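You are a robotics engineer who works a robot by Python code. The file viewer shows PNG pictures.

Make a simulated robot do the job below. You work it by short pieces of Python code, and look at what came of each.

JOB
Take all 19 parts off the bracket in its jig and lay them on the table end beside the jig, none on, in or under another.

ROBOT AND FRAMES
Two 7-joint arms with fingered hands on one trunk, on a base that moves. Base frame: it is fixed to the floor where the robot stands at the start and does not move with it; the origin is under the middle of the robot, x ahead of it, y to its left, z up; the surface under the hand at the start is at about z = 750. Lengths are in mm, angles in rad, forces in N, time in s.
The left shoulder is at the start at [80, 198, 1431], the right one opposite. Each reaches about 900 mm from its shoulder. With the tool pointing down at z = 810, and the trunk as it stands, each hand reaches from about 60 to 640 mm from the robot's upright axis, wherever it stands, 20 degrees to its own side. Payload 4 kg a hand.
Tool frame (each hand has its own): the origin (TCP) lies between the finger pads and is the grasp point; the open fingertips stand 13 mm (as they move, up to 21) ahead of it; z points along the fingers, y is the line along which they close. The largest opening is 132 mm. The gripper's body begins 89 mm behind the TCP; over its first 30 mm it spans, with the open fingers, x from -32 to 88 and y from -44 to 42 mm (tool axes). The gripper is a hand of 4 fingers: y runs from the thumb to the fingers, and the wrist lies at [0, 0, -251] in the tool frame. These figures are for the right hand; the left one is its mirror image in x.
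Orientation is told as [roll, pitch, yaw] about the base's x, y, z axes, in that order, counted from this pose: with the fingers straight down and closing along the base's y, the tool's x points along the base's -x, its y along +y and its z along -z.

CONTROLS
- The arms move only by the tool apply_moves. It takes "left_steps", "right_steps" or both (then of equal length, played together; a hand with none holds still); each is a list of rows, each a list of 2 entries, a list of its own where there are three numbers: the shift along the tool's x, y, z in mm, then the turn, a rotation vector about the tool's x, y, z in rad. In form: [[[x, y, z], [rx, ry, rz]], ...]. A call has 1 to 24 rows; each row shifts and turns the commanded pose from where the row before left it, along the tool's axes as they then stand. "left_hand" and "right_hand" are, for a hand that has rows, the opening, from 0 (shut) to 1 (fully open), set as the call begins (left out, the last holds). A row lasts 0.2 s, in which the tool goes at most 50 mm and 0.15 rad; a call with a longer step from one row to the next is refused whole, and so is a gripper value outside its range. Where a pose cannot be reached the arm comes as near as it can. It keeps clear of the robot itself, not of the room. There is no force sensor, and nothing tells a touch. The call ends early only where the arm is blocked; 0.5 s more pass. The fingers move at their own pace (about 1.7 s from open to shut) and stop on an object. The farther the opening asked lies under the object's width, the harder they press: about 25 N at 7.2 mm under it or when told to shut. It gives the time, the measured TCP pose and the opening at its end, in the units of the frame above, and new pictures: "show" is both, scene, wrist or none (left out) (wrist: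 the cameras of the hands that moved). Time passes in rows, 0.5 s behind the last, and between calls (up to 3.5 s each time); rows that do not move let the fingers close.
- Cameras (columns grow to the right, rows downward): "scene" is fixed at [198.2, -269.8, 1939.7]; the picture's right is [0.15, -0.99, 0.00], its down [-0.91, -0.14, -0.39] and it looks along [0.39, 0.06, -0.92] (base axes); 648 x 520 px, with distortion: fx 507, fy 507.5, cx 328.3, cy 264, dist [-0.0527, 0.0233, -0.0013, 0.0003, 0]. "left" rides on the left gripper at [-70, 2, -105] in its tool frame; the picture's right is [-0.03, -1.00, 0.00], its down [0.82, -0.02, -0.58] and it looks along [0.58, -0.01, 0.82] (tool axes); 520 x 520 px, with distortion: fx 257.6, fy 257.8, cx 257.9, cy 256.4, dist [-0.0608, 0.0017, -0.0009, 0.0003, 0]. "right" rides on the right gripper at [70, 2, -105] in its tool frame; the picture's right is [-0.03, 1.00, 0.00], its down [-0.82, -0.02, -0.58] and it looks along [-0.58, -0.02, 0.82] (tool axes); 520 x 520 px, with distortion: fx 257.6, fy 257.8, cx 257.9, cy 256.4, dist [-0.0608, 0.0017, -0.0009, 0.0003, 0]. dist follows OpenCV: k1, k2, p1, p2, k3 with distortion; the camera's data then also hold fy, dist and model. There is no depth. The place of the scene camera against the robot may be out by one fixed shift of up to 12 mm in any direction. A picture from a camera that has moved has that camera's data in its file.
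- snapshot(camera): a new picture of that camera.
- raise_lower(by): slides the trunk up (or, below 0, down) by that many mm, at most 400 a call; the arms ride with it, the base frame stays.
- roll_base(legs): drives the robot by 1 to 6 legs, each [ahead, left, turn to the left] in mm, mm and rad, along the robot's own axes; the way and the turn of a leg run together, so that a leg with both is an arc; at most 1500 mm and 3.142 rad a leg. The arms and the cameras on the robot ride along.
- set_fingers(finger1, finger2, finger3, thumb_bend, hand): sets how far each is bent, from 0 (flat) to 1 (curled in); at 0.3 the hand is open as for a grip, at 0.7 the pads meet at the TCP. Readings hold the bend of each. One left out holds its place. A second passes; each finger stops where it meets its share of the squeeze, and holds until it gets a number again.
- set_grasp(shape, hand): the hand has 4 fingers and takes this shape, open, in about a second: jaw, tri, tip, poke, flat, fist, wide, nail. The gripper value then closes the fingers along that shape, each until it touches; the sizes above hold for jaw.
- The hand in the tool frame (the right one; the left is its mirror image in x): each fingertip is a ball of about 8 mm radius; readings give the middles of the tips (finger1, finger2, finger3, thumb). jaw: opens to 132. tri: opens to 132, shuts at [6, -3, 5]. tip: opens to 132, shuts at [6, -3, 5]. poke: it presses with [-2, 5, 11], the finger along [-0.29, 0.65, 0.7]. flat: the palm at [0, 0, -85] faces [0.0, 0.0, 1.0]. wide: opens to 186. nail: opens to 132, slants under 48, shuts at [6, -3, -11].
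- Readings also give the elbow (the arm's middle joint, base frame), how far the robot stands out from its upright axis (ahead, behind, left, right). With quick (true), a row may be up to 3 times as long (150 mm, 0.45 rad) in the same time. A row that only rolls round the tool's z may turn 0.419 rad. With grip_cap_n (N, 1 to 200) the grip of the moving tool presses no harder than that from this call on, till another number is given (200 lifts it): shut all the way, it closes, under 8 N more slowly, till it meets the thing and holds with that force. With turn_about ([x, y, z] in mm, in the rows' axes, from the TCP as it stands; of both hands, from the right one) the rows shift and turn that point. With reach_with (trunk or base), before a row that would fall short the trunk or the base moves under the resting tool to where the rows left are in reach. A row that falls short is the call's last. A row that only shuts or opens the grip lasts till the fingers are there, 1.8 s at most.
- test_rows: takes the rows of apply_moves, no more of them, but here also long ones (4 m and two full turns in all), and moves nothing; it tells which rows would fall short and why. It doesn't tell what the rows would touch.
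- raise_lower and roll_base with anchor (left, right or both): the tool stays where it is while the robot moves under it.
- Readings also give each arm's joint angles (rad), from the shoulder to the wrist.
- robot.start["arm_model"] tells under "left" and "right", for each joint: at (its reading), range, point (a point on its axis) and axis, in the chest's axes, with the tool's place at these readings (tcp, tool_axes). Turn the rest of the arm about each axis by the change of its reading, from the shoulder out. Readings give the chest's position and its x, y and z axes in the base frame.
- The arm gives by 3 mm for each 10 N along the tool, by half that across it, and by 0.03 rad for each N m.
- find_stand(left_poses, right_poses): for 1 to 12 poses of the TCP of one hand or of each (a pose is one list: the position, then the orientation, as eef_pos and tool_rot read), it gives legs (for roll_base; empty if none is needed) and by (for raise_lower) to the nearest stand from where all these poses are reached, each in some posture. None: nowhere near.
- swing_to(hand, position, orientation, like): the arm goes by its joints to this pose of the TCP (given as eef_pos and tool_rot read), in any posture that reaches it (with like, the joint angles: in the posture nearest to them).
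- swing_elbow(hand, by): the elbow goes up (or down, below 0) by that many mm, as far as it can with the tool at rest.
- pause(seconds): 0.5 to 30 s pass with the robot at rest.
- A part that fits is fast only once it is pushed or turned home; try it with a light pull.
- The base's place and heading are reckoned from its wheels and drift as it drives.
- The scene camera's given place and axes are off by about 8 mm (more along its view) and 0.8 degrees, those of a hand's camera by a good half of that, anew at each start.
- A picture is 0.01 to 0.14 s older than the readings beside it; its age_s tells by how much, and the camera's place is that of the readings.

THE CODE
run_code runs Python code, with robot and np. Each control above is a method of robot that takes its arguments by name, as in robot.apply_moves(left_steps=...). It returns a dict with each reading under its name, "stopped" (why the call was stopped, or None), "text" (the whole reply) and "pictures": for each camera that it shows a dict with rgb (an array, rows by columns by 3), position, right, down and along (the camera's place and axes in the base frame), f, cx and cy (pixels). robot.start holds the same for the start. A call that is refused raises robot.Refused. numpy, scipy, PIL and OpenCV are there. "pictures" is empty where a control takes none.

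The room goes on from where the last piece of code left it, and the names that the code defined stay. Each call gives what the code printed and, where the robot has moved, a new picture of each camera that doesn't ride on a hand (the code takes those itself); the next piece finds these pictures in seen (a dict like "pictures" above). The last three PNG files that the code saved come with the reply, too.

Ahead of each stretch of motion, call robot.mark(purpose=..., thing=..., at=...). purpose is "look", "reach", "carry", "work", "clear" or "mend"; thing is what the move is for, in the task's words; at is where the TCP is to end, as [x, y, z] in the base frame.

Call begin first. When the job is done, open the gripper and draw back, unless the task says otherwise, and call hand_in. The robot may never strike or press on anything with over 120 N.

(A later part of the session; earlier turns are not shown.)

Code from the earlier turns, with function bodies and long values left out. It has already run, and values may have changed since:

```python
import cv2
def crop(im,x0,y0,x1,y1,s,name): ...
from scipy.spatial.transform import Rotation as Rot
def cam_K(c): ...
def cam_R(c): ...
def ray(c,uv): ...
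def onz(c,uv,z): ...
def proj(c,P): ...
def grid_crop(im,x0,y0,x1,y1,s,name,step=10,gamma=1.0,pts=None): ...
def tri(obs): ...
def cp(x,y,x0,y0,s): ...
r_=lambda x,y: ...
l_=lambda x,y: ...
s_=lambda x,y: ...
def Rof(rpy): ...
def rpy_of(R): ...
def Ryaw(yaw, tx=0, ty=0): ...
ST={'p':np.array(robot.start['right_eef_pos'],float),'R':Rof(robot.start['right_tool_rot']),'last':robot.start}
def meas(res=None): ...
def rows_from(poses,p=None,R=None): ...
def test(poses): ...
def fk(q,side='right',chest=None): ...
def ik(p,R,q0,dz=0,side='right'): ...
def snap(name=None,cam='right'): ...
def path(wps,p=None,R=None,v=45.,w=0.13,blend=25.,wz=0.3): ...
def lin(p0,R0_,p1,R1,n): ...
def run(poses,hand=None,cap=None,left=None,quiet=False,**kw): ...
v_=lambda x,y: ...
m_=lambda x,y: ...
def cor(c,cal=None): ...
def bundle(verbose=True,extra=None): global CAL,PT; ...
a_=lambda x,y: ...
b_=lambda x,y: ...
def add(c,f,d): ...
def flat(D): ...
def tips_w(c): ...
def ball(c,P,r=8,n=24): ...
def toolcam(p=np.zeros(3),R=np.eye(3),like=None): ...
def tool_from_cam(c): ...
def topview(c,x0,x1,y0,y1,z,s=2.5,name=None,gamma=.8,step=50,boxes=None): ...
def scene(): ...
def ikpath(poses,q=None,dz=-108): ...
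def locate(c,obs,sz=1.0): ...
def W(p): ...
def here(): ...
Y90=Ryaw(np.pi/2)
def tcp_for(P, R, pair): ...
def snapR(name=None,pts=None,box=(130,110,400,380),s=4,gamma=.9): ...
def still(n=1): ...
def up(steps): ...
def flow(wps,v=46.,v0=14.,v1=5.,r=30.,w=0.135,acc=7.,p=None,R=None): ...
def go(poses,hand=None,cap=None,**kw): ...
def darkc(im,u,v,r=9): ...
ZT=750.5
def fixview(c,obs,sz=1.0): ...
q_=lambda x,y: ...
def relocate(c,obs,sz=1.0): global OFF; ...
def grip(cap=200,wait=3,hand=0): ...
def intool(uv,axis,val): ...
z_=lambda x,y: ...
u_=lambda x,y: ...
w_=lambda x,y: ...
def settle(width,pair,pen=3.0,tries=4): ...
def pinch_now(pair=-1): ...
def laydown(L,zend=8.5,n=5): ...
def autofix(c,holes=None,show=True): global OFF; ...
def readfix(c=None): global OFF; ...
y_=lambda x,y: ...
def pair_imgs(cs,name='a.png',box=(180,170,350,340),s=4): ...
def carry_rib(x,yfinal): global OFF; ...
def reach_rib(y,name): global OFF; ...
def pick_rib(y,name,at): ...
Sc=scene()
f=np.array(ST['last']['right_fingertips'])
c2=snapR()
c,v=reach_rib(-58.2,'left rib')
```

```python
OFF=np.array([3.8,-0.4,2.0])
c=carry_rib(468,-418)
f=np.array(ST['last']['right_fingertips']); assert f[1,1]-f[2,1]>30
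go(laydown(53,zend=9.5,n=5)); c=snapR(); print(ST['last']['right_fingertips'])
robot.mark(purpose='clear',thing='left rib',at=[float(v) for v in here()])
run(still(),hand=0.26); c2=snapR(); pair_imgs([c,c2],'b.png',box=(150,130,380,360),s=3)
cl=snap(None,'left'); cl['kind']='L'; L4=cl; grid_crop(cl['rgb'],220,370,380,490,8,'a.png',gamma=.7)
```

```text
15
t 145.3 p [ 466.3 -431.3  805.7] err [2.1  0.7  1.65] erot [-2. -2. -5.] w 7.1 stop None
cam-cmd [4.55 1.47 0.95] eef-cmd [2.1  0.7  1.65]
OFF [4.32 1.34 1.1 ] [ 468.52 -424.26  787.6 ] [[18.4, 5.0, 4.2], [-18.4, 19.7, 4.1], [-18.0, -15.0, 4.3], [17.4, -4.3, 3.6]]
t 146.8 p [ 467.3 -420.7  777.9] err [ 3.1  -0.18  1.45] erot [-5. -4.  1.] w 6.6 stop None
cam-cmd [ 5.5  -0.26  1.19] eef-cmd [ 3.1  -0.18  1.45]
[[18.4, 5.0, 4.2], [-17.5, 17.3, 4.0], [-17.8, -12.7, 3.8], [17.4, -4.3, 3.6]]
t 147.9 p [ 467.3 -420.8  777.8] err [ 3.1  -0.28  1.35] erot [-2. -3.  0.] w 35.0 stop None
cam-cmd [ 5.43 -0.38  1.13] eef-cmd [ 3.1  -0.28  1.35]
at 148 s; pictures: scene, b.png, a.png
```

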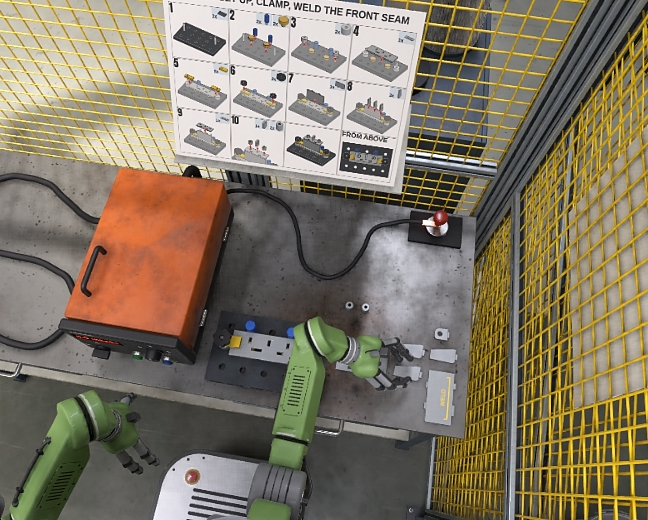

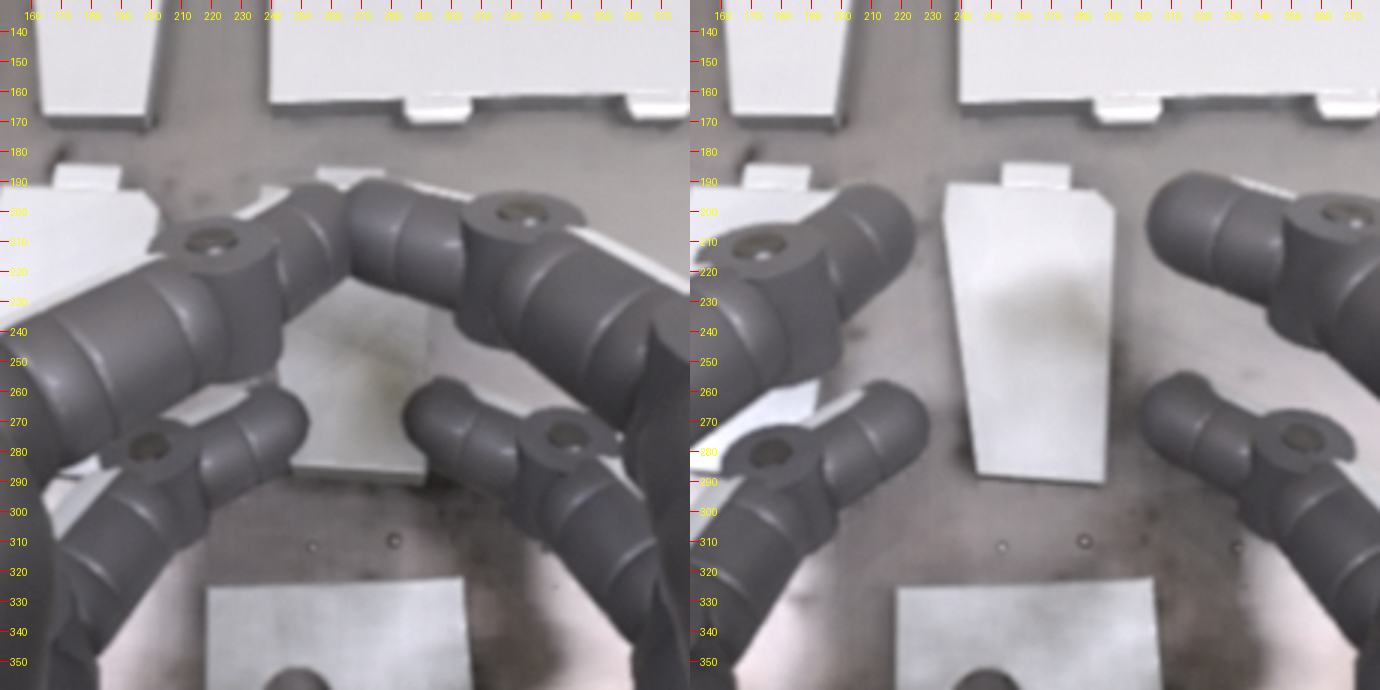

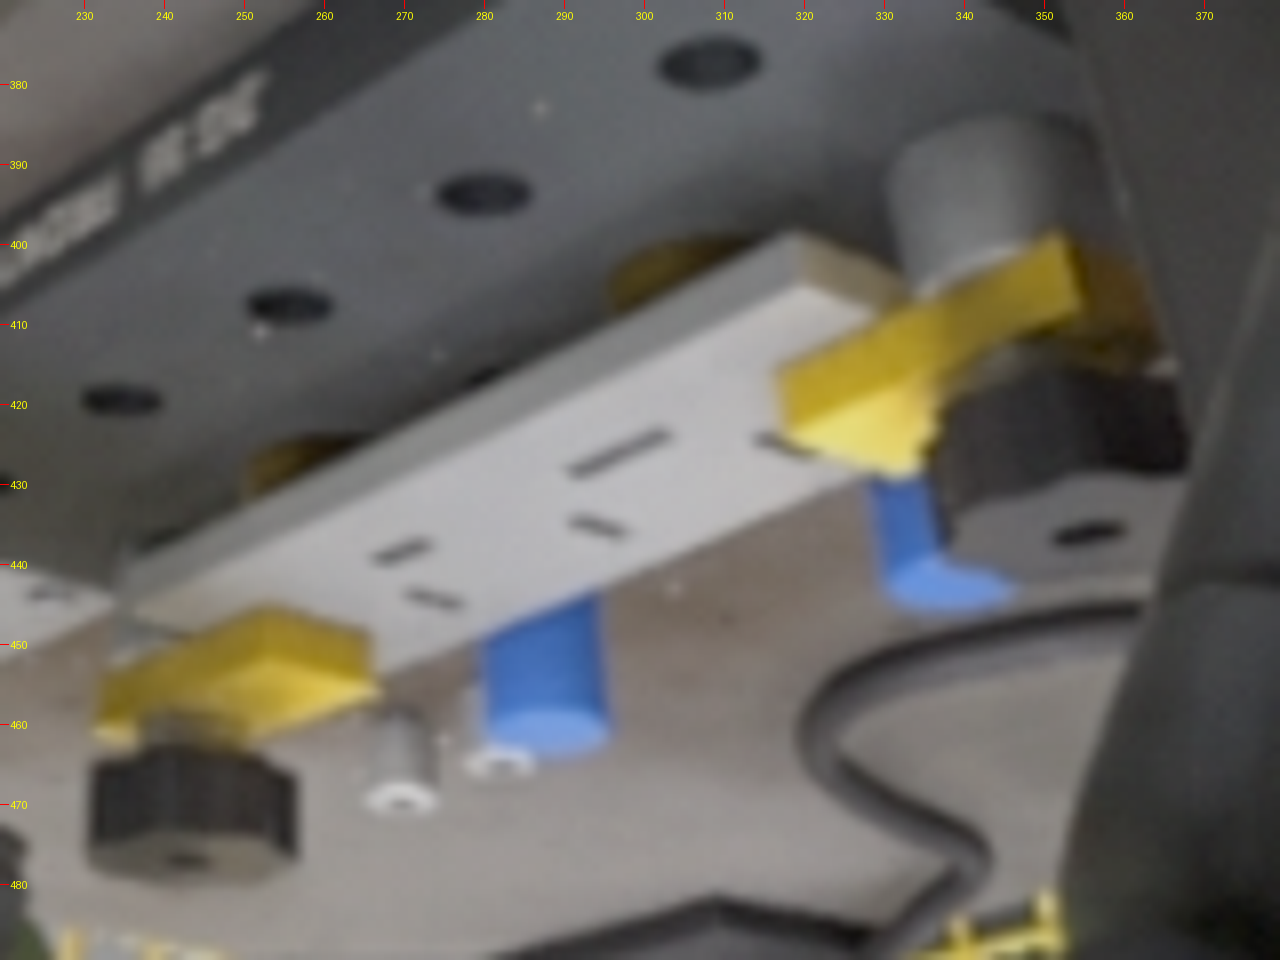

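```python
l4=cor(L4); k_=lambda x,y:cp(x,y,220,370,8)
def zat(c,uv,xy):
    d=ray(c,[uv])[0]; p=c['position']; t=(np.array(xy)-p[:2])@d[:2]/(d[:2]@d[:2]); return p[2]+t*d[2]
print('knob top',zat(l4,k_(187,860),(465,-208.7)),'star low front',zat(l4,k_(187,745),(455,-190)),'star top front',zat(l4,k_(187,838),(455,-190)))
print('clamp corner',zat(l4,k_(1057,232),(451.5,16)),zat(l4,k_(1080,312),(451.5,16)),onz(l4,[k_(1057,232),k_(775,372),k_(95,690),k_(270,602)],791))
print('base corner',zat(l4,k_(797,231),(433.8,-16.1)),zat(l4,k_(803,285),(433.8,-16.1)))
OFF=np.array([4.5,2.0,0.8])
g=np.array([465.1,-208.7,821.0])
robot.mark(purpose='reach',thing='right clamp knob',at=[float(v) for v in g])
h=here()
ps=flow([(h+[0,8,40],ST['R']),([467,-270,862],Y90),(g+[0,0,40],Y90),(g+[0,0,18],Y90)],r=25,v0=10); print(len(ps))
go(ps,hand=0.34)
c=snapR('a.png',box=(130,100,400,370)); v=autofix(c)
```

```text
knob top 822.6429074884239 star low front 809.3016634993534 star top front 823.9493390279016
clamp corner 791.0393417166987 802.2538655788636 [[ 452.38   17.22  791.  ]
 [ 453.35  -39.32  791.  ]
 [ 456.5  -231.58  791.  ]
 [ 452.65 -167.97  791.  ]]
base corner 783.3696656889028 791.259314710514
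13
t 151.0 p [ 464.  -209.9  840.8] err [3.4 0.8 2.6] erot [-3. -2. -2.] w 45.6 stop None
cam-cmd [4.7  0.24 1.13] eef-cmd [3.4 0.8 2.6]
holes 4 OFF [ 5.54 -0.93  2.65] true-eef [ 2.14 -1.73  0.05] d [ 0.83 -1.17  1.52]
at 151 s; pictures: scene, a.png
```

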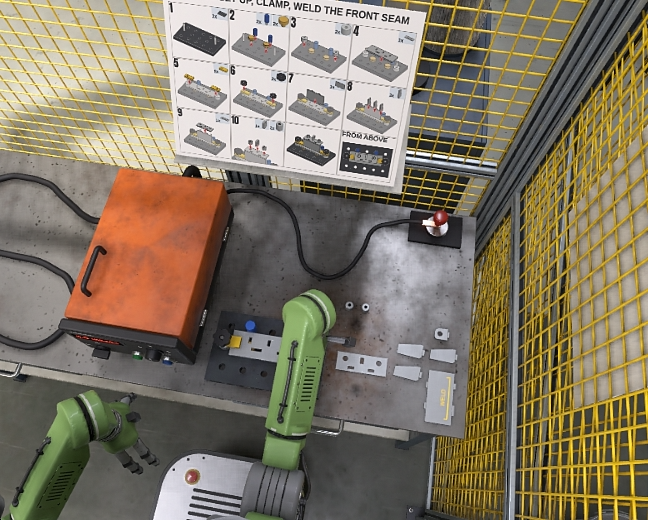

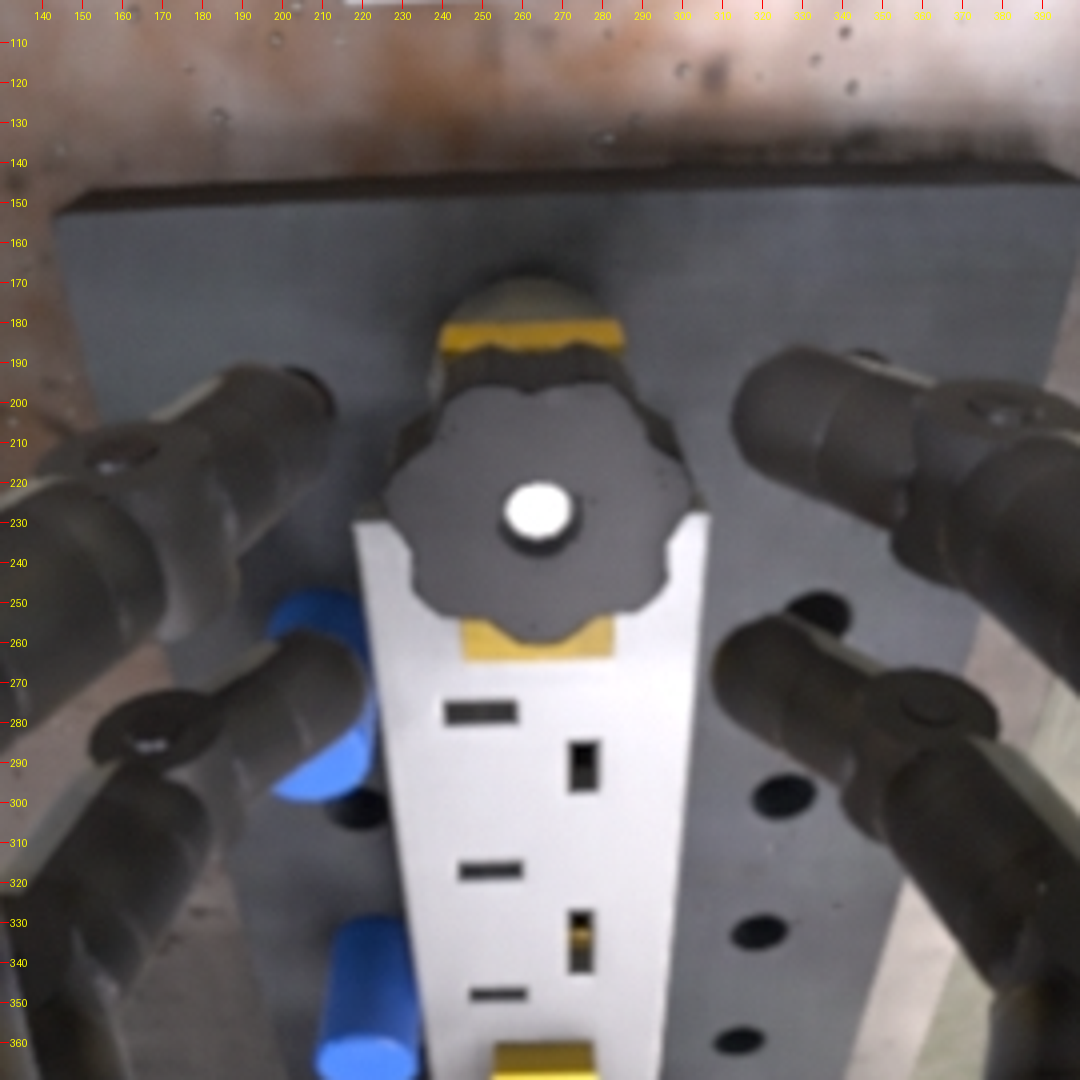

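```python
def aim(c,uv,P):
    """set OFF so that the feature seen at uv is at model point P (height from the readings)"""
    global OFF
    readfix(c); z=here()[2]; t=intool(uv,2,z-P[2]); p=np.array(P,float)-ST['R']@t
    OFF=p-ST['p']; print('feature in tool',t,'OFF',OFF)
aim(c,y_(540,514),[465.1,-208.7,823])
print([intool(y_(*q),2,here()[2]-823) for q in ((383,497),(695,490),(540,644))])
go(flow([(g,Y90)],v0=6,v1=3))
robot.mark(purpose='work',thing='right clamp knob',at=[float(v) for v in g+[0,0,4]])
run(still(3),hand=0,cap=200); print(ST['last']['right_fingertips'])
c=snapR(); la=snap(None,'left')
run(up([1,1.5,1.5])); print(ST['last']['right_fingertips'])
c2=snapR(); lb=snap(None,'left'); pair_imgs([c,c2],box=(190,150,340,300),s=4.5); pair_imgs([la,lb],'b.png',box=(220,435,280,490),s=11)
```

```text
feature in tool [ 0.32  0.73 16.87] OFF [5.23 2.32 1.67]
[array([  3.51, -19.93,  16.87]), array([ 3.33, 21.18, 16.87]), array([-21.23,   0.51,  16.87])]
t 151.8 p [ 462.9 -210.3  821.8] err [3.03 0.72 2.47] erot [-1. -3. -2.] w 45.6 stop None
t 154.3 p [ 462.5 -210.9  820.2] err [2.63 0.12 0.87] erot [-1. -2.  0.] w 18.7 stop None
[[18.1, 12.9, 4.5], [-18.3, 16.3, 3.4], [-18.6, -17.1, 3.9], [19.1, -13.5, 3.9]]
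cam-cmd [ 4.61 -0.17  0.68] eef-cmd [2.63 0.12 0.87]
t 155.1 p [ 461.1 -210.8  821. ] err [ 1.23  0.22 -2.33] erot [-0.  3.  2.] w 17.8 stop None
[[17.8, 12.1, 4.1], [-18.0, 15.4, 4.3], [-18.6, -17.1, 3.9], [19.1, -13.5, 3.9]]
cam-cmd [ 4.48  0.33 -3.39] eef-cmd [ 1.23  0.22 -2.33]
at 155 s; pictures: scene, a.png, b.png
```

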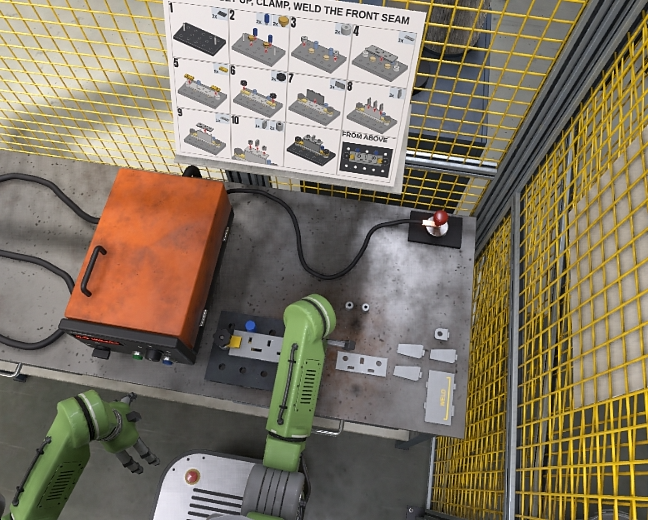

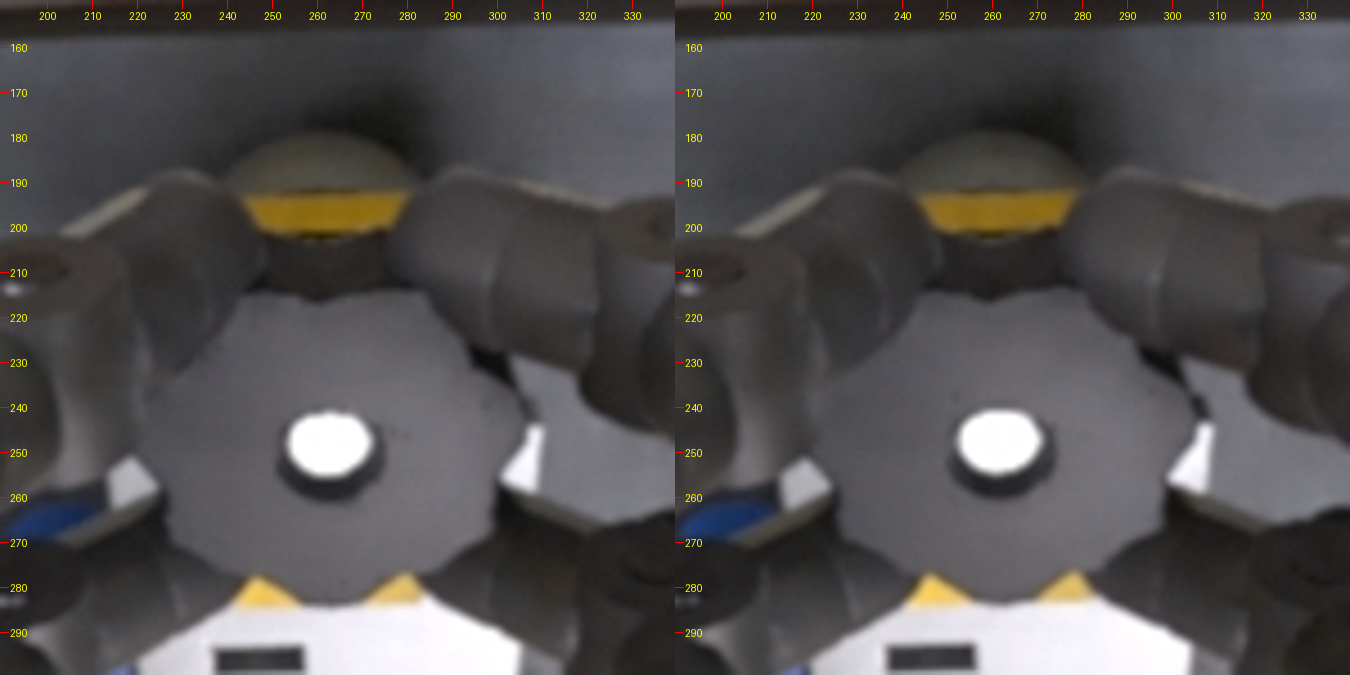

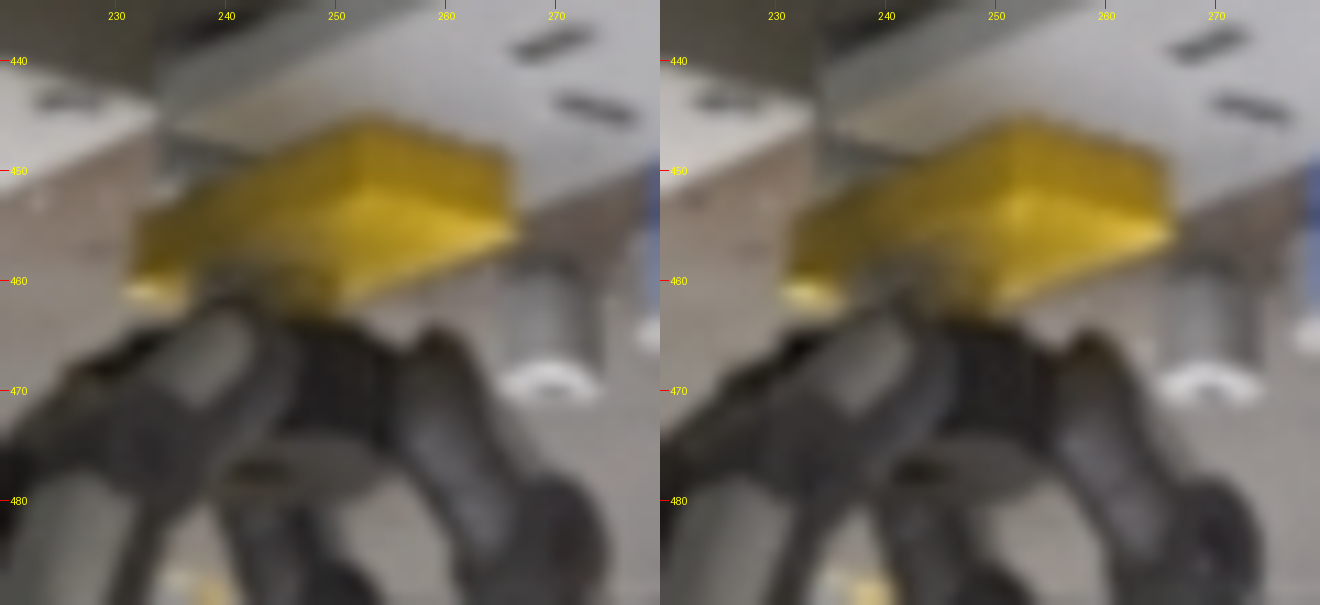

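```python
print([l for l in ST['last']['text'].split('\n') if 'allow' in l or 'right_joint' in l])
def yaw_now(): return rpy_of(ST['R'])[2]
def twist(y0,y1,dz=0,step=0.3):
    n=int(np.ceil(abs(y1-y0)/step)); p=ST['p'].copy()
    return [(p+[0,0,dz*t],Ryaw(y0+(y1-y0)*t)) for t in np.arange(1,n+1)/n]
q7=ST['last']['right_joint angles'][6]; room=q7+2.95; print(room)
ps=up([-2])+[(ST['p']+[0,0,-2],R_) for _,R_ in twist(np.pi/2,np.pi/2+room,step=0.15)]
go(ps); print(ST['last']['right_fingertips'],ST['last']['right_joint angles'])
c3=snapR(); lc=snap(None,'left'); pair_imgs([c2,c3],box=(190,150,340,300),s=4.5); pair_imgs([lb,lc],'b.png',box=(220,435,280,490),s=11)
```

```text
['right_joint angles: [0.033, -0.454, 1.316, 0.993, 0.88, -2.358, -2.297]', "right joints allow a turn about the tool's z of: [5.411, -1.047]"]
0.653
t 156.7 p [ 462.4 -211.6  821.3] err [ 2.53 -0.58 -0.03] erot [-5.  1. -1.] w 17.8 stop None
[[17.8, 12.1, 4.1], [-18.0, 15.4, 4.3], [-18.6, -17.1, 3.9], [19.1, -13.5, 3.9]] [0.031, -0.401, 1.208, 1.087, 0.925, -2.428, -2.897]
cam-cmd [ 5.01  0.18 -1.62] eef-cmd [ 2.53 -0.58 -0.03]
at 157 s; pictures: scene, a.png, b.png
```

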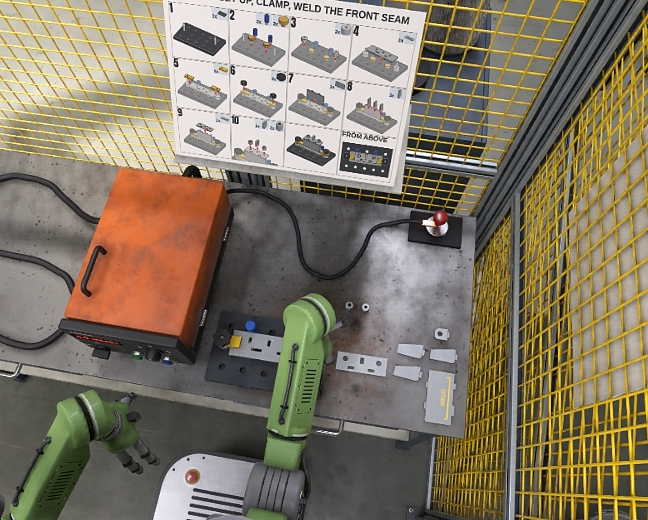

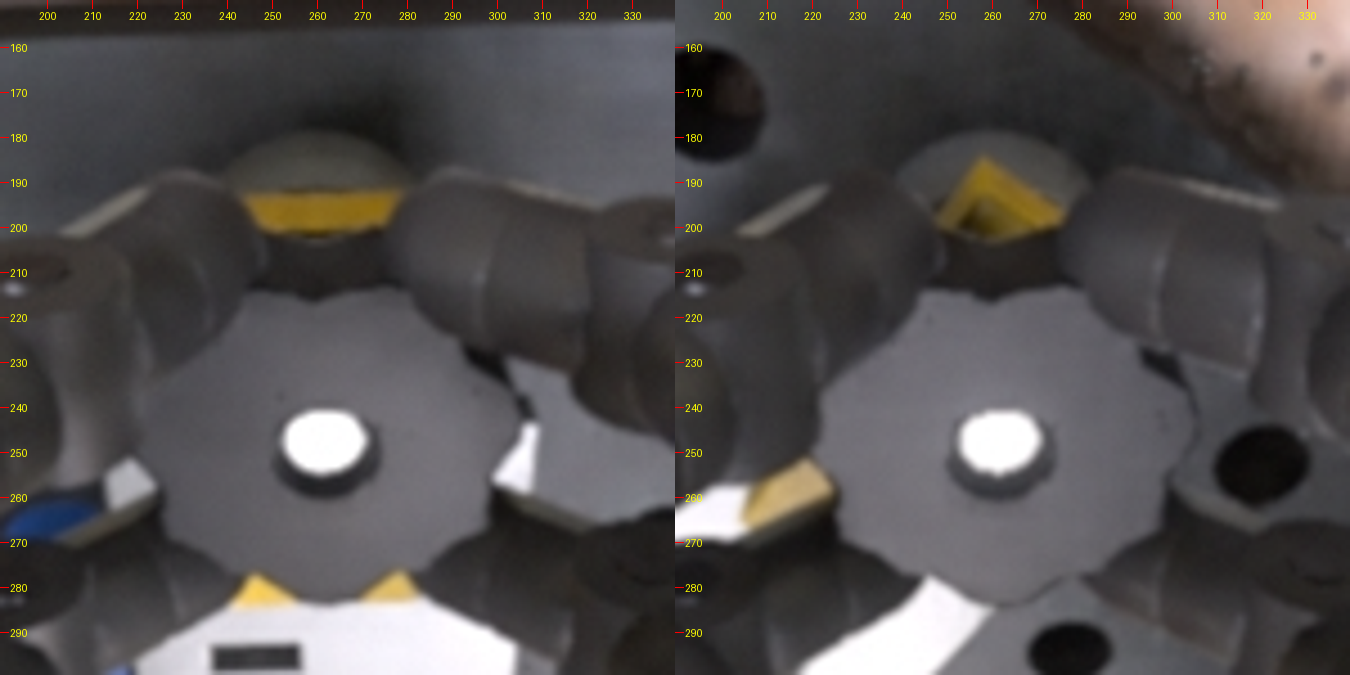

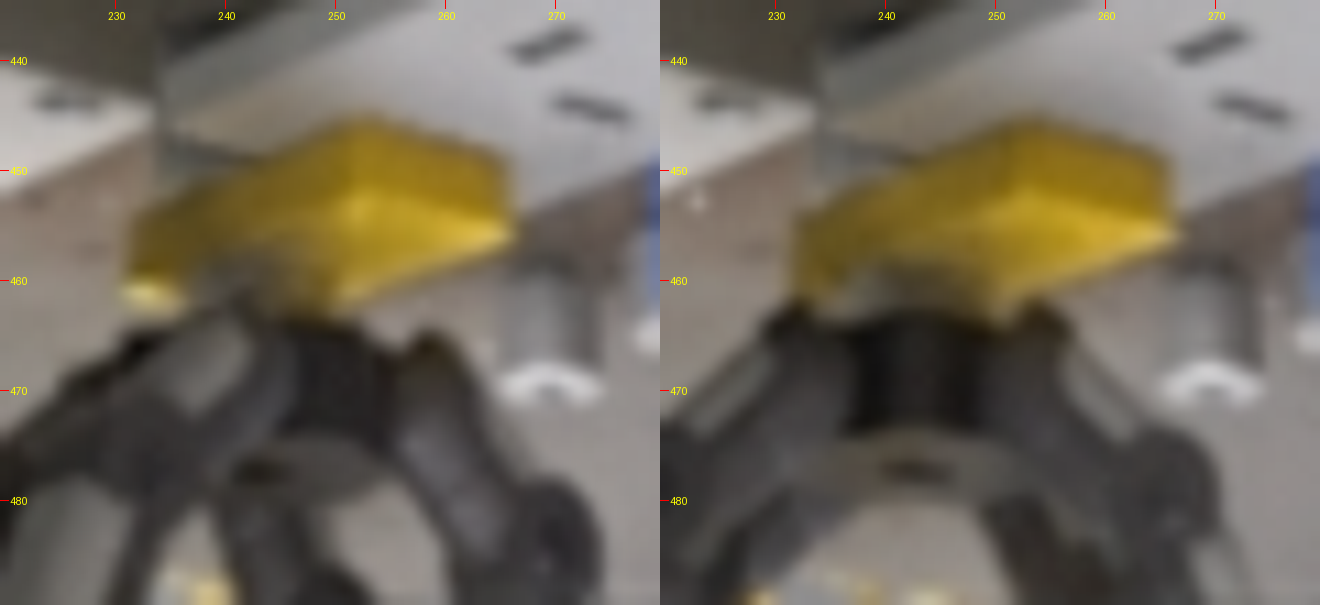

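```python
YAW=np.pi/2+room
def roll_to(y1,step=0.41):
    global YAW
    n=int(np.ceil(abs(y1-YAW)/step)); out=[(ST['p'].copy(),Ryaw(YAW+(y1-YAW)*t)) for t in np.arange(1,n+1)/n]; YAW=y1; return out
def rollrun(poses,hand=None,cap=None):
    rows=rows_from(poses); rows=[[[0.0 if abs(v)<1e-6 else v for v in r[0]],[0.0 if abs(v)<1e-6 else v for v in r[1]]] for r in rows]
    t=robot.test_rows(right_steps=rows)['text']
    if not t.startswith('every'): print(t); raise RuntimeError('reach')
    a=dict(right_steps=rows)
    if hand is not None: a['right_hand']=float(hand)
    if cap is not None: a['grip_cap_n']=cap
    res=robot.apply_moves(**a); ST['last']=res; ST['p'],ST['R']=poses[-1]; p,R=meas()
    print('t',res['time_s'],'p',p,'err',p-ST['p'],'erot',np.round(Rot.from_matrix(R@ST['R'].T).as_rotvec()*1000),'w',res['right_grip_width'],'q7',res['right_joint angles'][6],'stop',res['stopped'])
    if res['stopped']: print(res['text']); raise RuntimeError('stopped')
def holec(c,u=263,v=249,r=16):
    "centre of the knob's bore: everything that differs from the knob's own grey"
    g=c['rgb'][v-r:v+r+1,u-r:u+r+1].astype(float).mean(2); Y,X=np.mgrid[v-r:v+r+1,u-r:u+r+1]
    rr=np.hypot((X-u)/1.15,Y-v); bg=np.median(g[(rr>12)&(rr<15)]); m=((g<bg*.72)|(g>bg*1.35))&(rr<13)
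    m=cv2.morphologyEx(m.astype(np.uint8),cv2.MORPH_CLOSE,np.ones((5,5),np.uint8))>0
    return np.array([X[m].mean(),Y[m].mean()])
uv=holec(c3); print(uv,intool(uv,2,-2.0))
ps=still()+up([-2]); ST_p=ST['p'].copy(); 
back=[(ps[-1][0],R_) for _,R_ in roll_to(YAW-5.7)]
rollrun(ps+back,hand=0.34)
c4=snapR(); uv=holec(c4); print(uv,intool(uv,2,-2.0)); pair_imgs([c3,c4],box=(190,150,340,300),s=4.5)
```

```text
[262.09 250.74] [-1.4  -1.01 -2.  ]
t 161.4 p [ 463.4 -210.3  820.3] err [3.53 0.72 0.97] erot [-6. -1. -4.] w 45.2 q7 2.683 stop None
cam-cmd [4.29 0.24 2.87] eef-cmd [3.53 0.72 0.97]
[259.48 248.9 ] [-0.3  -2.24 -2.  ]
at 161 s; pictures: scene, a.png
```

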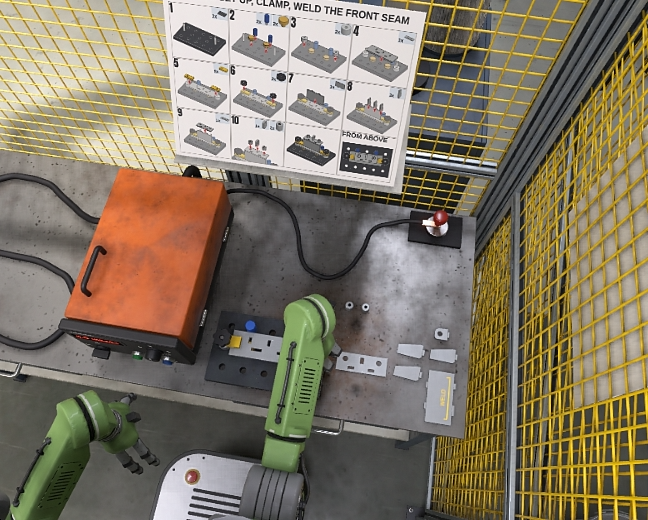

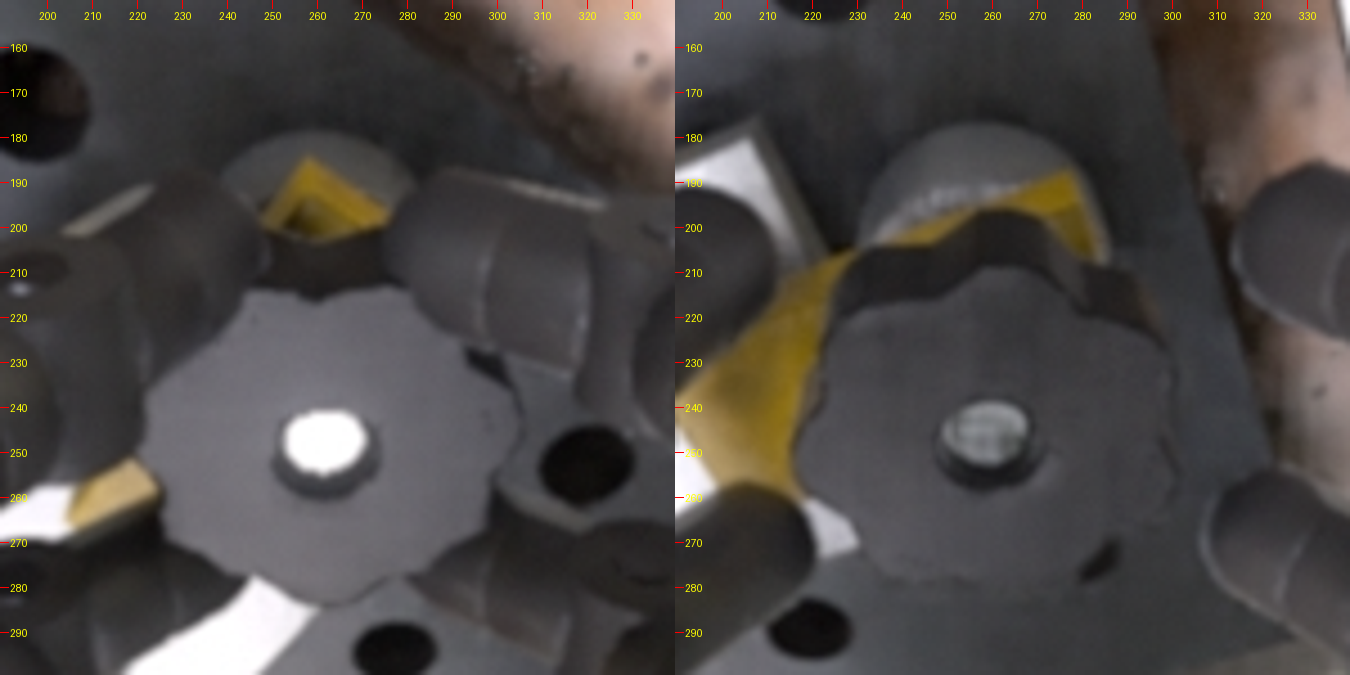

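```python
def screw_stroke(shift,ang,pre=2.0):
    p1=ST['p']+ST['R']@np.array(shift,float); R1=ST['R'].copy()
    ps=[(p1,R1),(p1,R1),(p1,R1),(p1+[0,0,pre],R1)]
    ps+=[(ps[-1][0],R_) for _,R_ in roll_to(YAW+ang)]
    rollrun(ps,hand=0,cap=200); print(ST['last']['right_fingertips'])
screw_stroke([-0.3,-1.8,0],5.7)
c5=snapR(); ld=snap(None,'left'); uv=holec(c5); print(uv,intool(uv,2,-2.0))
pair_imgs([c4,c5],box=(190,150,340,300),s=4.5); pair_imgs([lc,ld],'b.png',box=(220,435,280,490),s=11)
```

```text
t 165.5 p [ 461.  -208.5  823.1] err [0.82 0.72 1.77] erot [ 4. -2.  5.] w 19.0 q7 -2.704 stop None
[[17.5, 15.3, 3.3], [-18.2, 12.9, 3.9], [-17.9, -13.8, 4.8], [19.4, -14.6, 4.2]]
cam-cmd [3.76 1.1  1.09] eef-cmd [0.82 0.72 1.77]
[263.11 245.82] [ 1.39 -0.49 -2.  ]
at 166 s; pictures: scene, a.png, b.png
```

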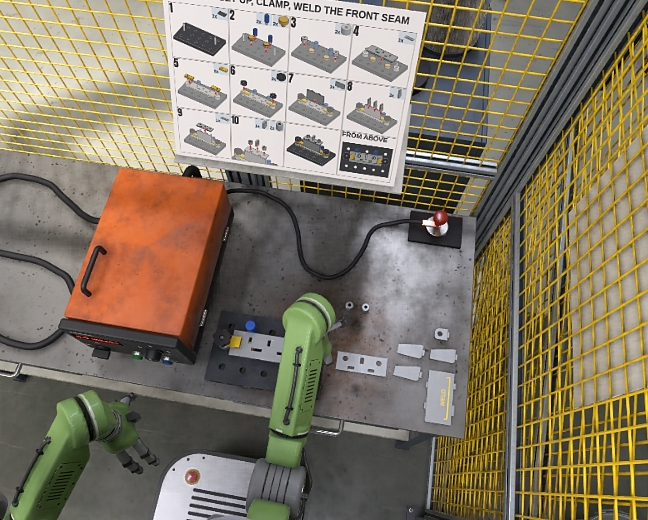

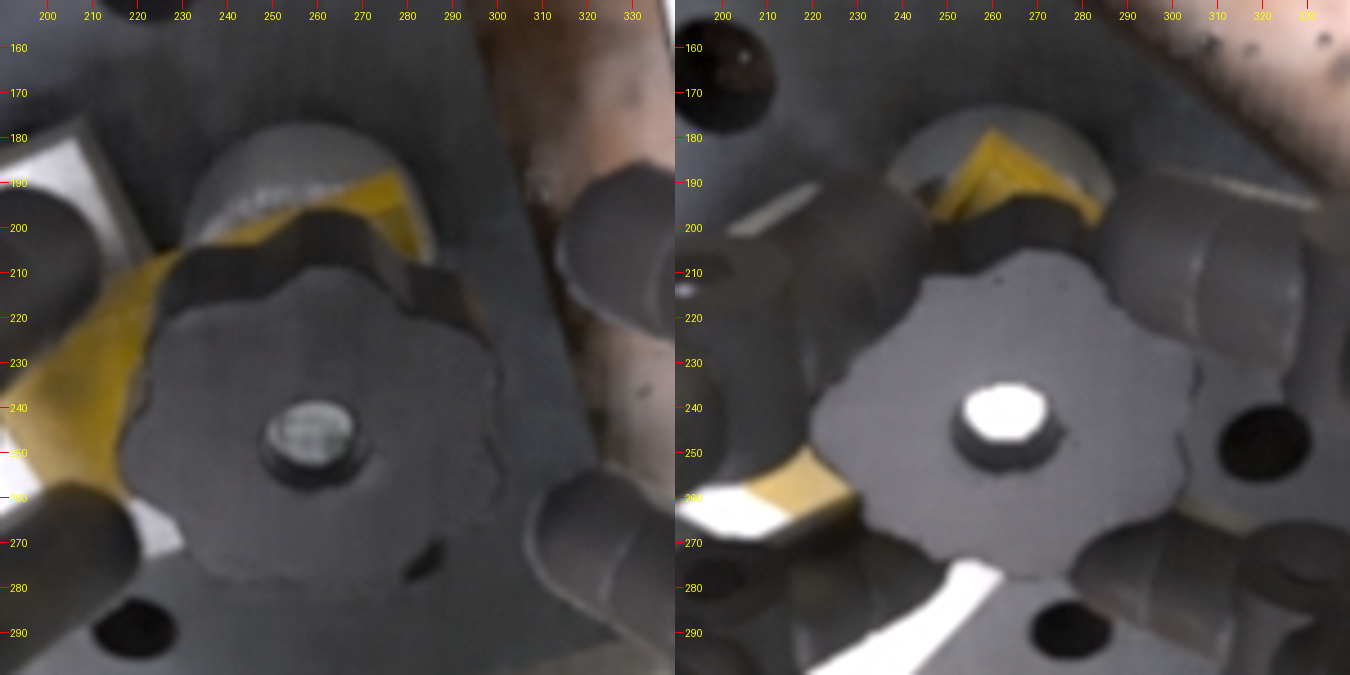

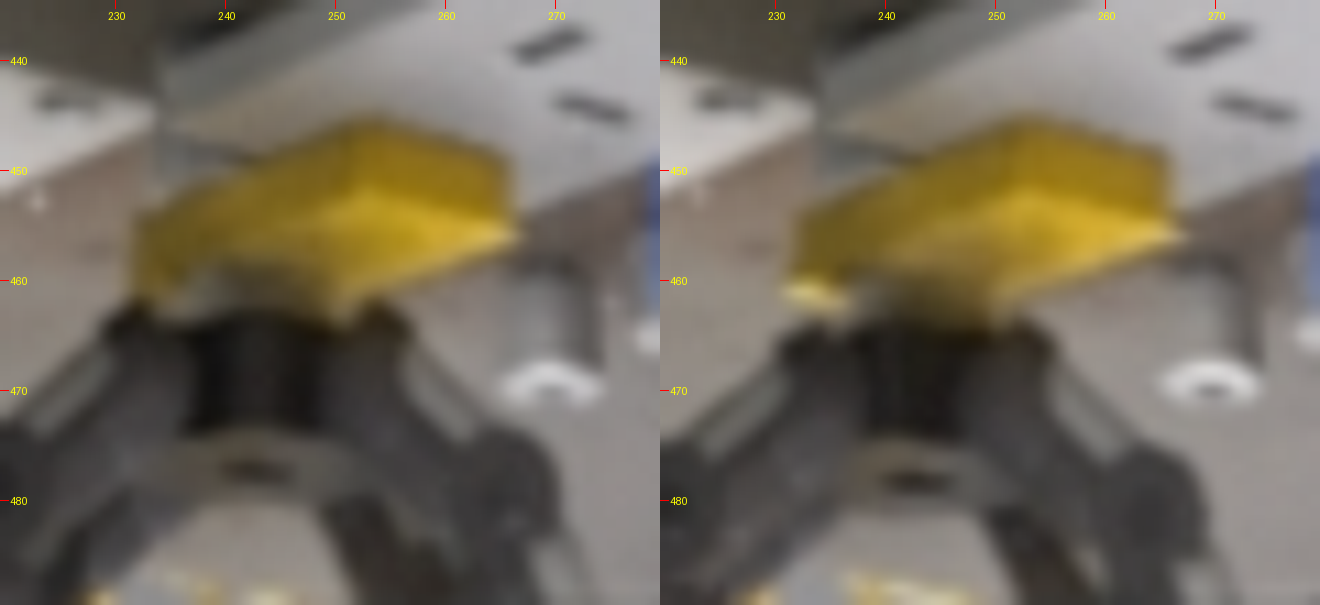

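```python
run(up([1.5,2]))
c6=snapR(); le=snap(None,'left'); uv=holec(c6); print(uv,intool(uv,2,-2.0))
pair_imgs([c5,c6],box=(190,150,340,300),s=4.5); pair_imgs([ld,le],'b.png',box=(220,435,280,490),s=11)
```

```text
t 166.4 p [ 460.9 -208.6  823.4] err [ 0.72  0.62 -1.43] erot [4. 2. 1.] w 18.9 stop None
cam-cmd [ 3.66  1.07 -2.11] eef-cmd [ 0.72  0.62 -1.43]
[262.91 245.64] [ 1.49 -0.58 -2.  ]
at 166 s; pictures: scene, a.png, b.png
```

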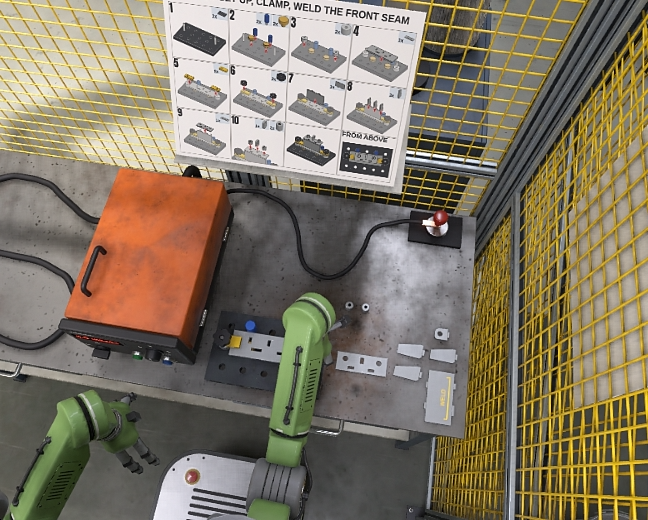

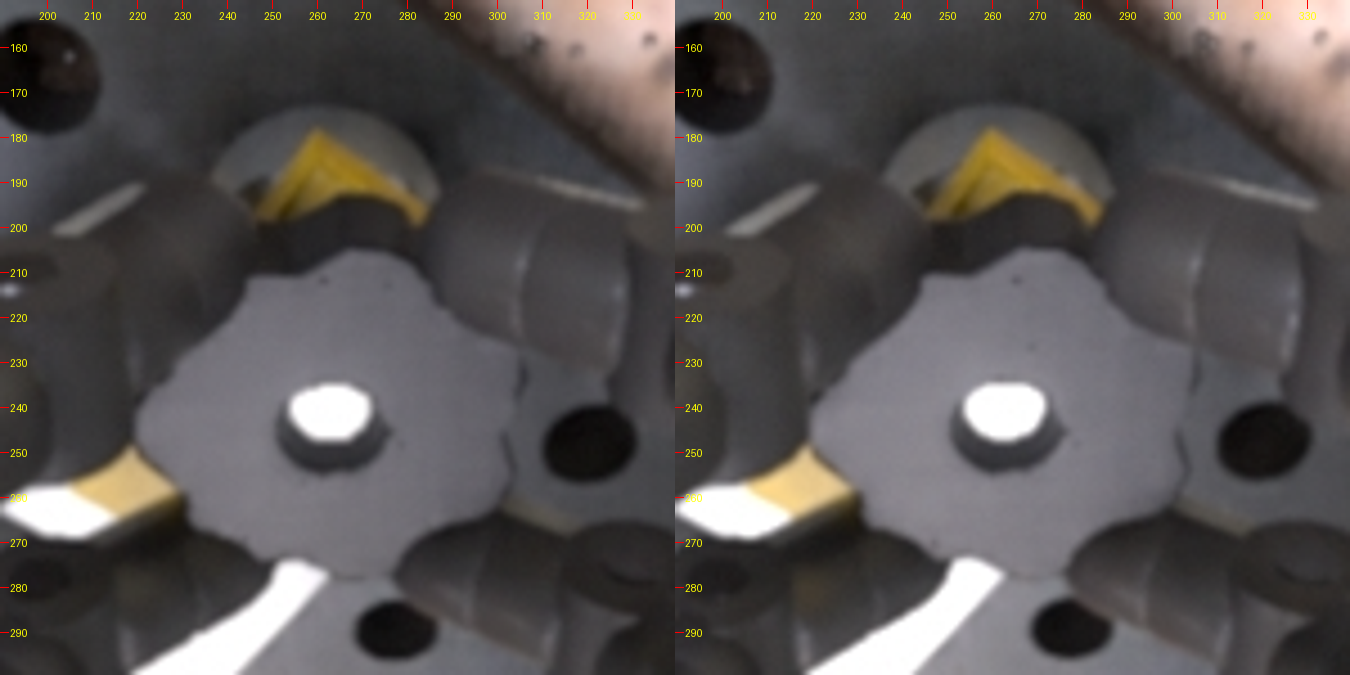

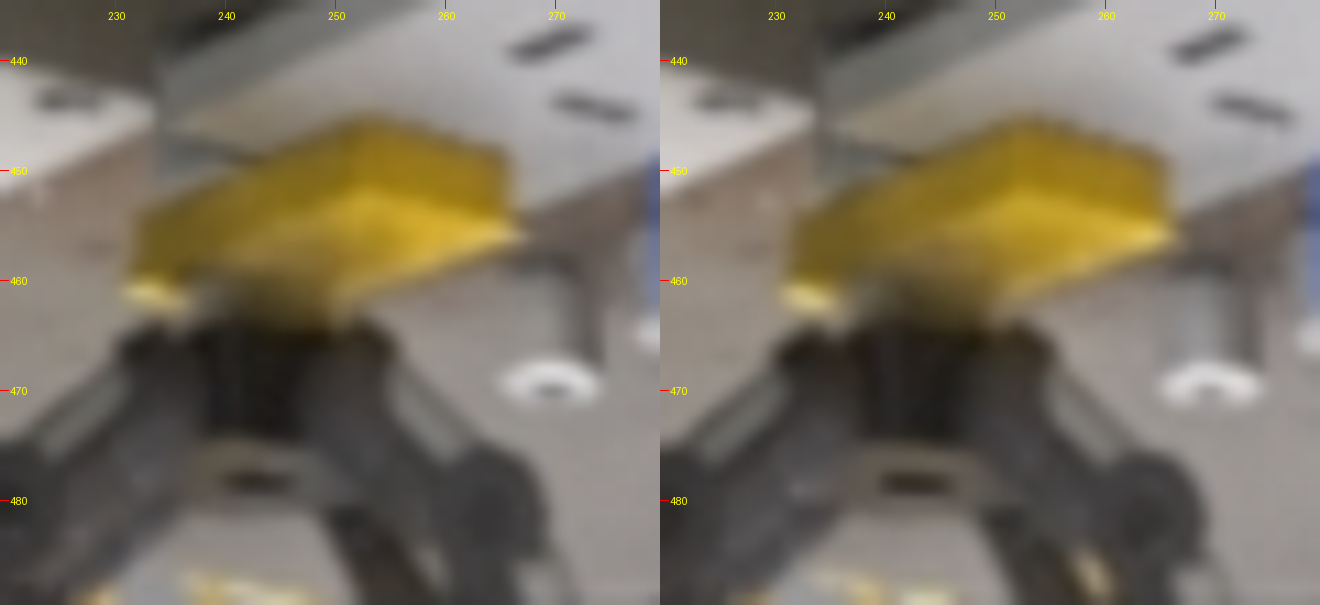

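```python
def back_stroke(dz,ang):
    p1=ST['p']+[0,0,dz]; R1=ST['R'].copy()
    ps=[(p1,R1),(p1,R1)]+[(p1,R_) for _,R_ in roll_to(YAW-ang)]
    rollrun(ps,hand=0.34)
    c=snap(); c['kind']='R'; return c
def cycle(dz,ang=5.7,pre=4.0,corr=True):
    ca=back_stroke(dz,ang); uv=holec(ca); t=intool(uv,2,-2.0); print('centre',uv,t)
    sh=np.clip(t[:2]*.5,-1,1) if corr and np.linalg.norm(t[:2])<5 else np.zeros(2)
    screw_stroke([sh[0],sh[1],0],ang,pre)
    cb=snap(); cb['kind']='R'; lb=snap(None,'left'); return ca,cb,lb
ca,cb,lf=cycle(-4.0)
pair_imgs([ca,cb],box=(190,150,340,300),s=4.5); pair_imgs([le,lf],'b.png',box=(220,435,280,490),s=11)
```

```text
t 170.8 p [ 463.6 -209.9  823.2] err [ 3.42 -0.68  2.37] erot [-6.  2.  4.] w 46.2 q7 2.681 stop None
centre [263.91 247.53] [ 0.41 -0.13 -2.  ]
t 176.1 p [ 462.  -209.6  822.8] err [ 1.6  -0.37 -2.03] erot [-6.  2.  1.] w 17.5 q7 -2.693 stop None
[[18.1, 14.6, 4.3], [-17.8, 12.7, 3.6], [-18.1, -14.2, 4.2], [20.5, -12.8, 3.3]]
at 176 s; pictures: scene, a.png, b.png
```

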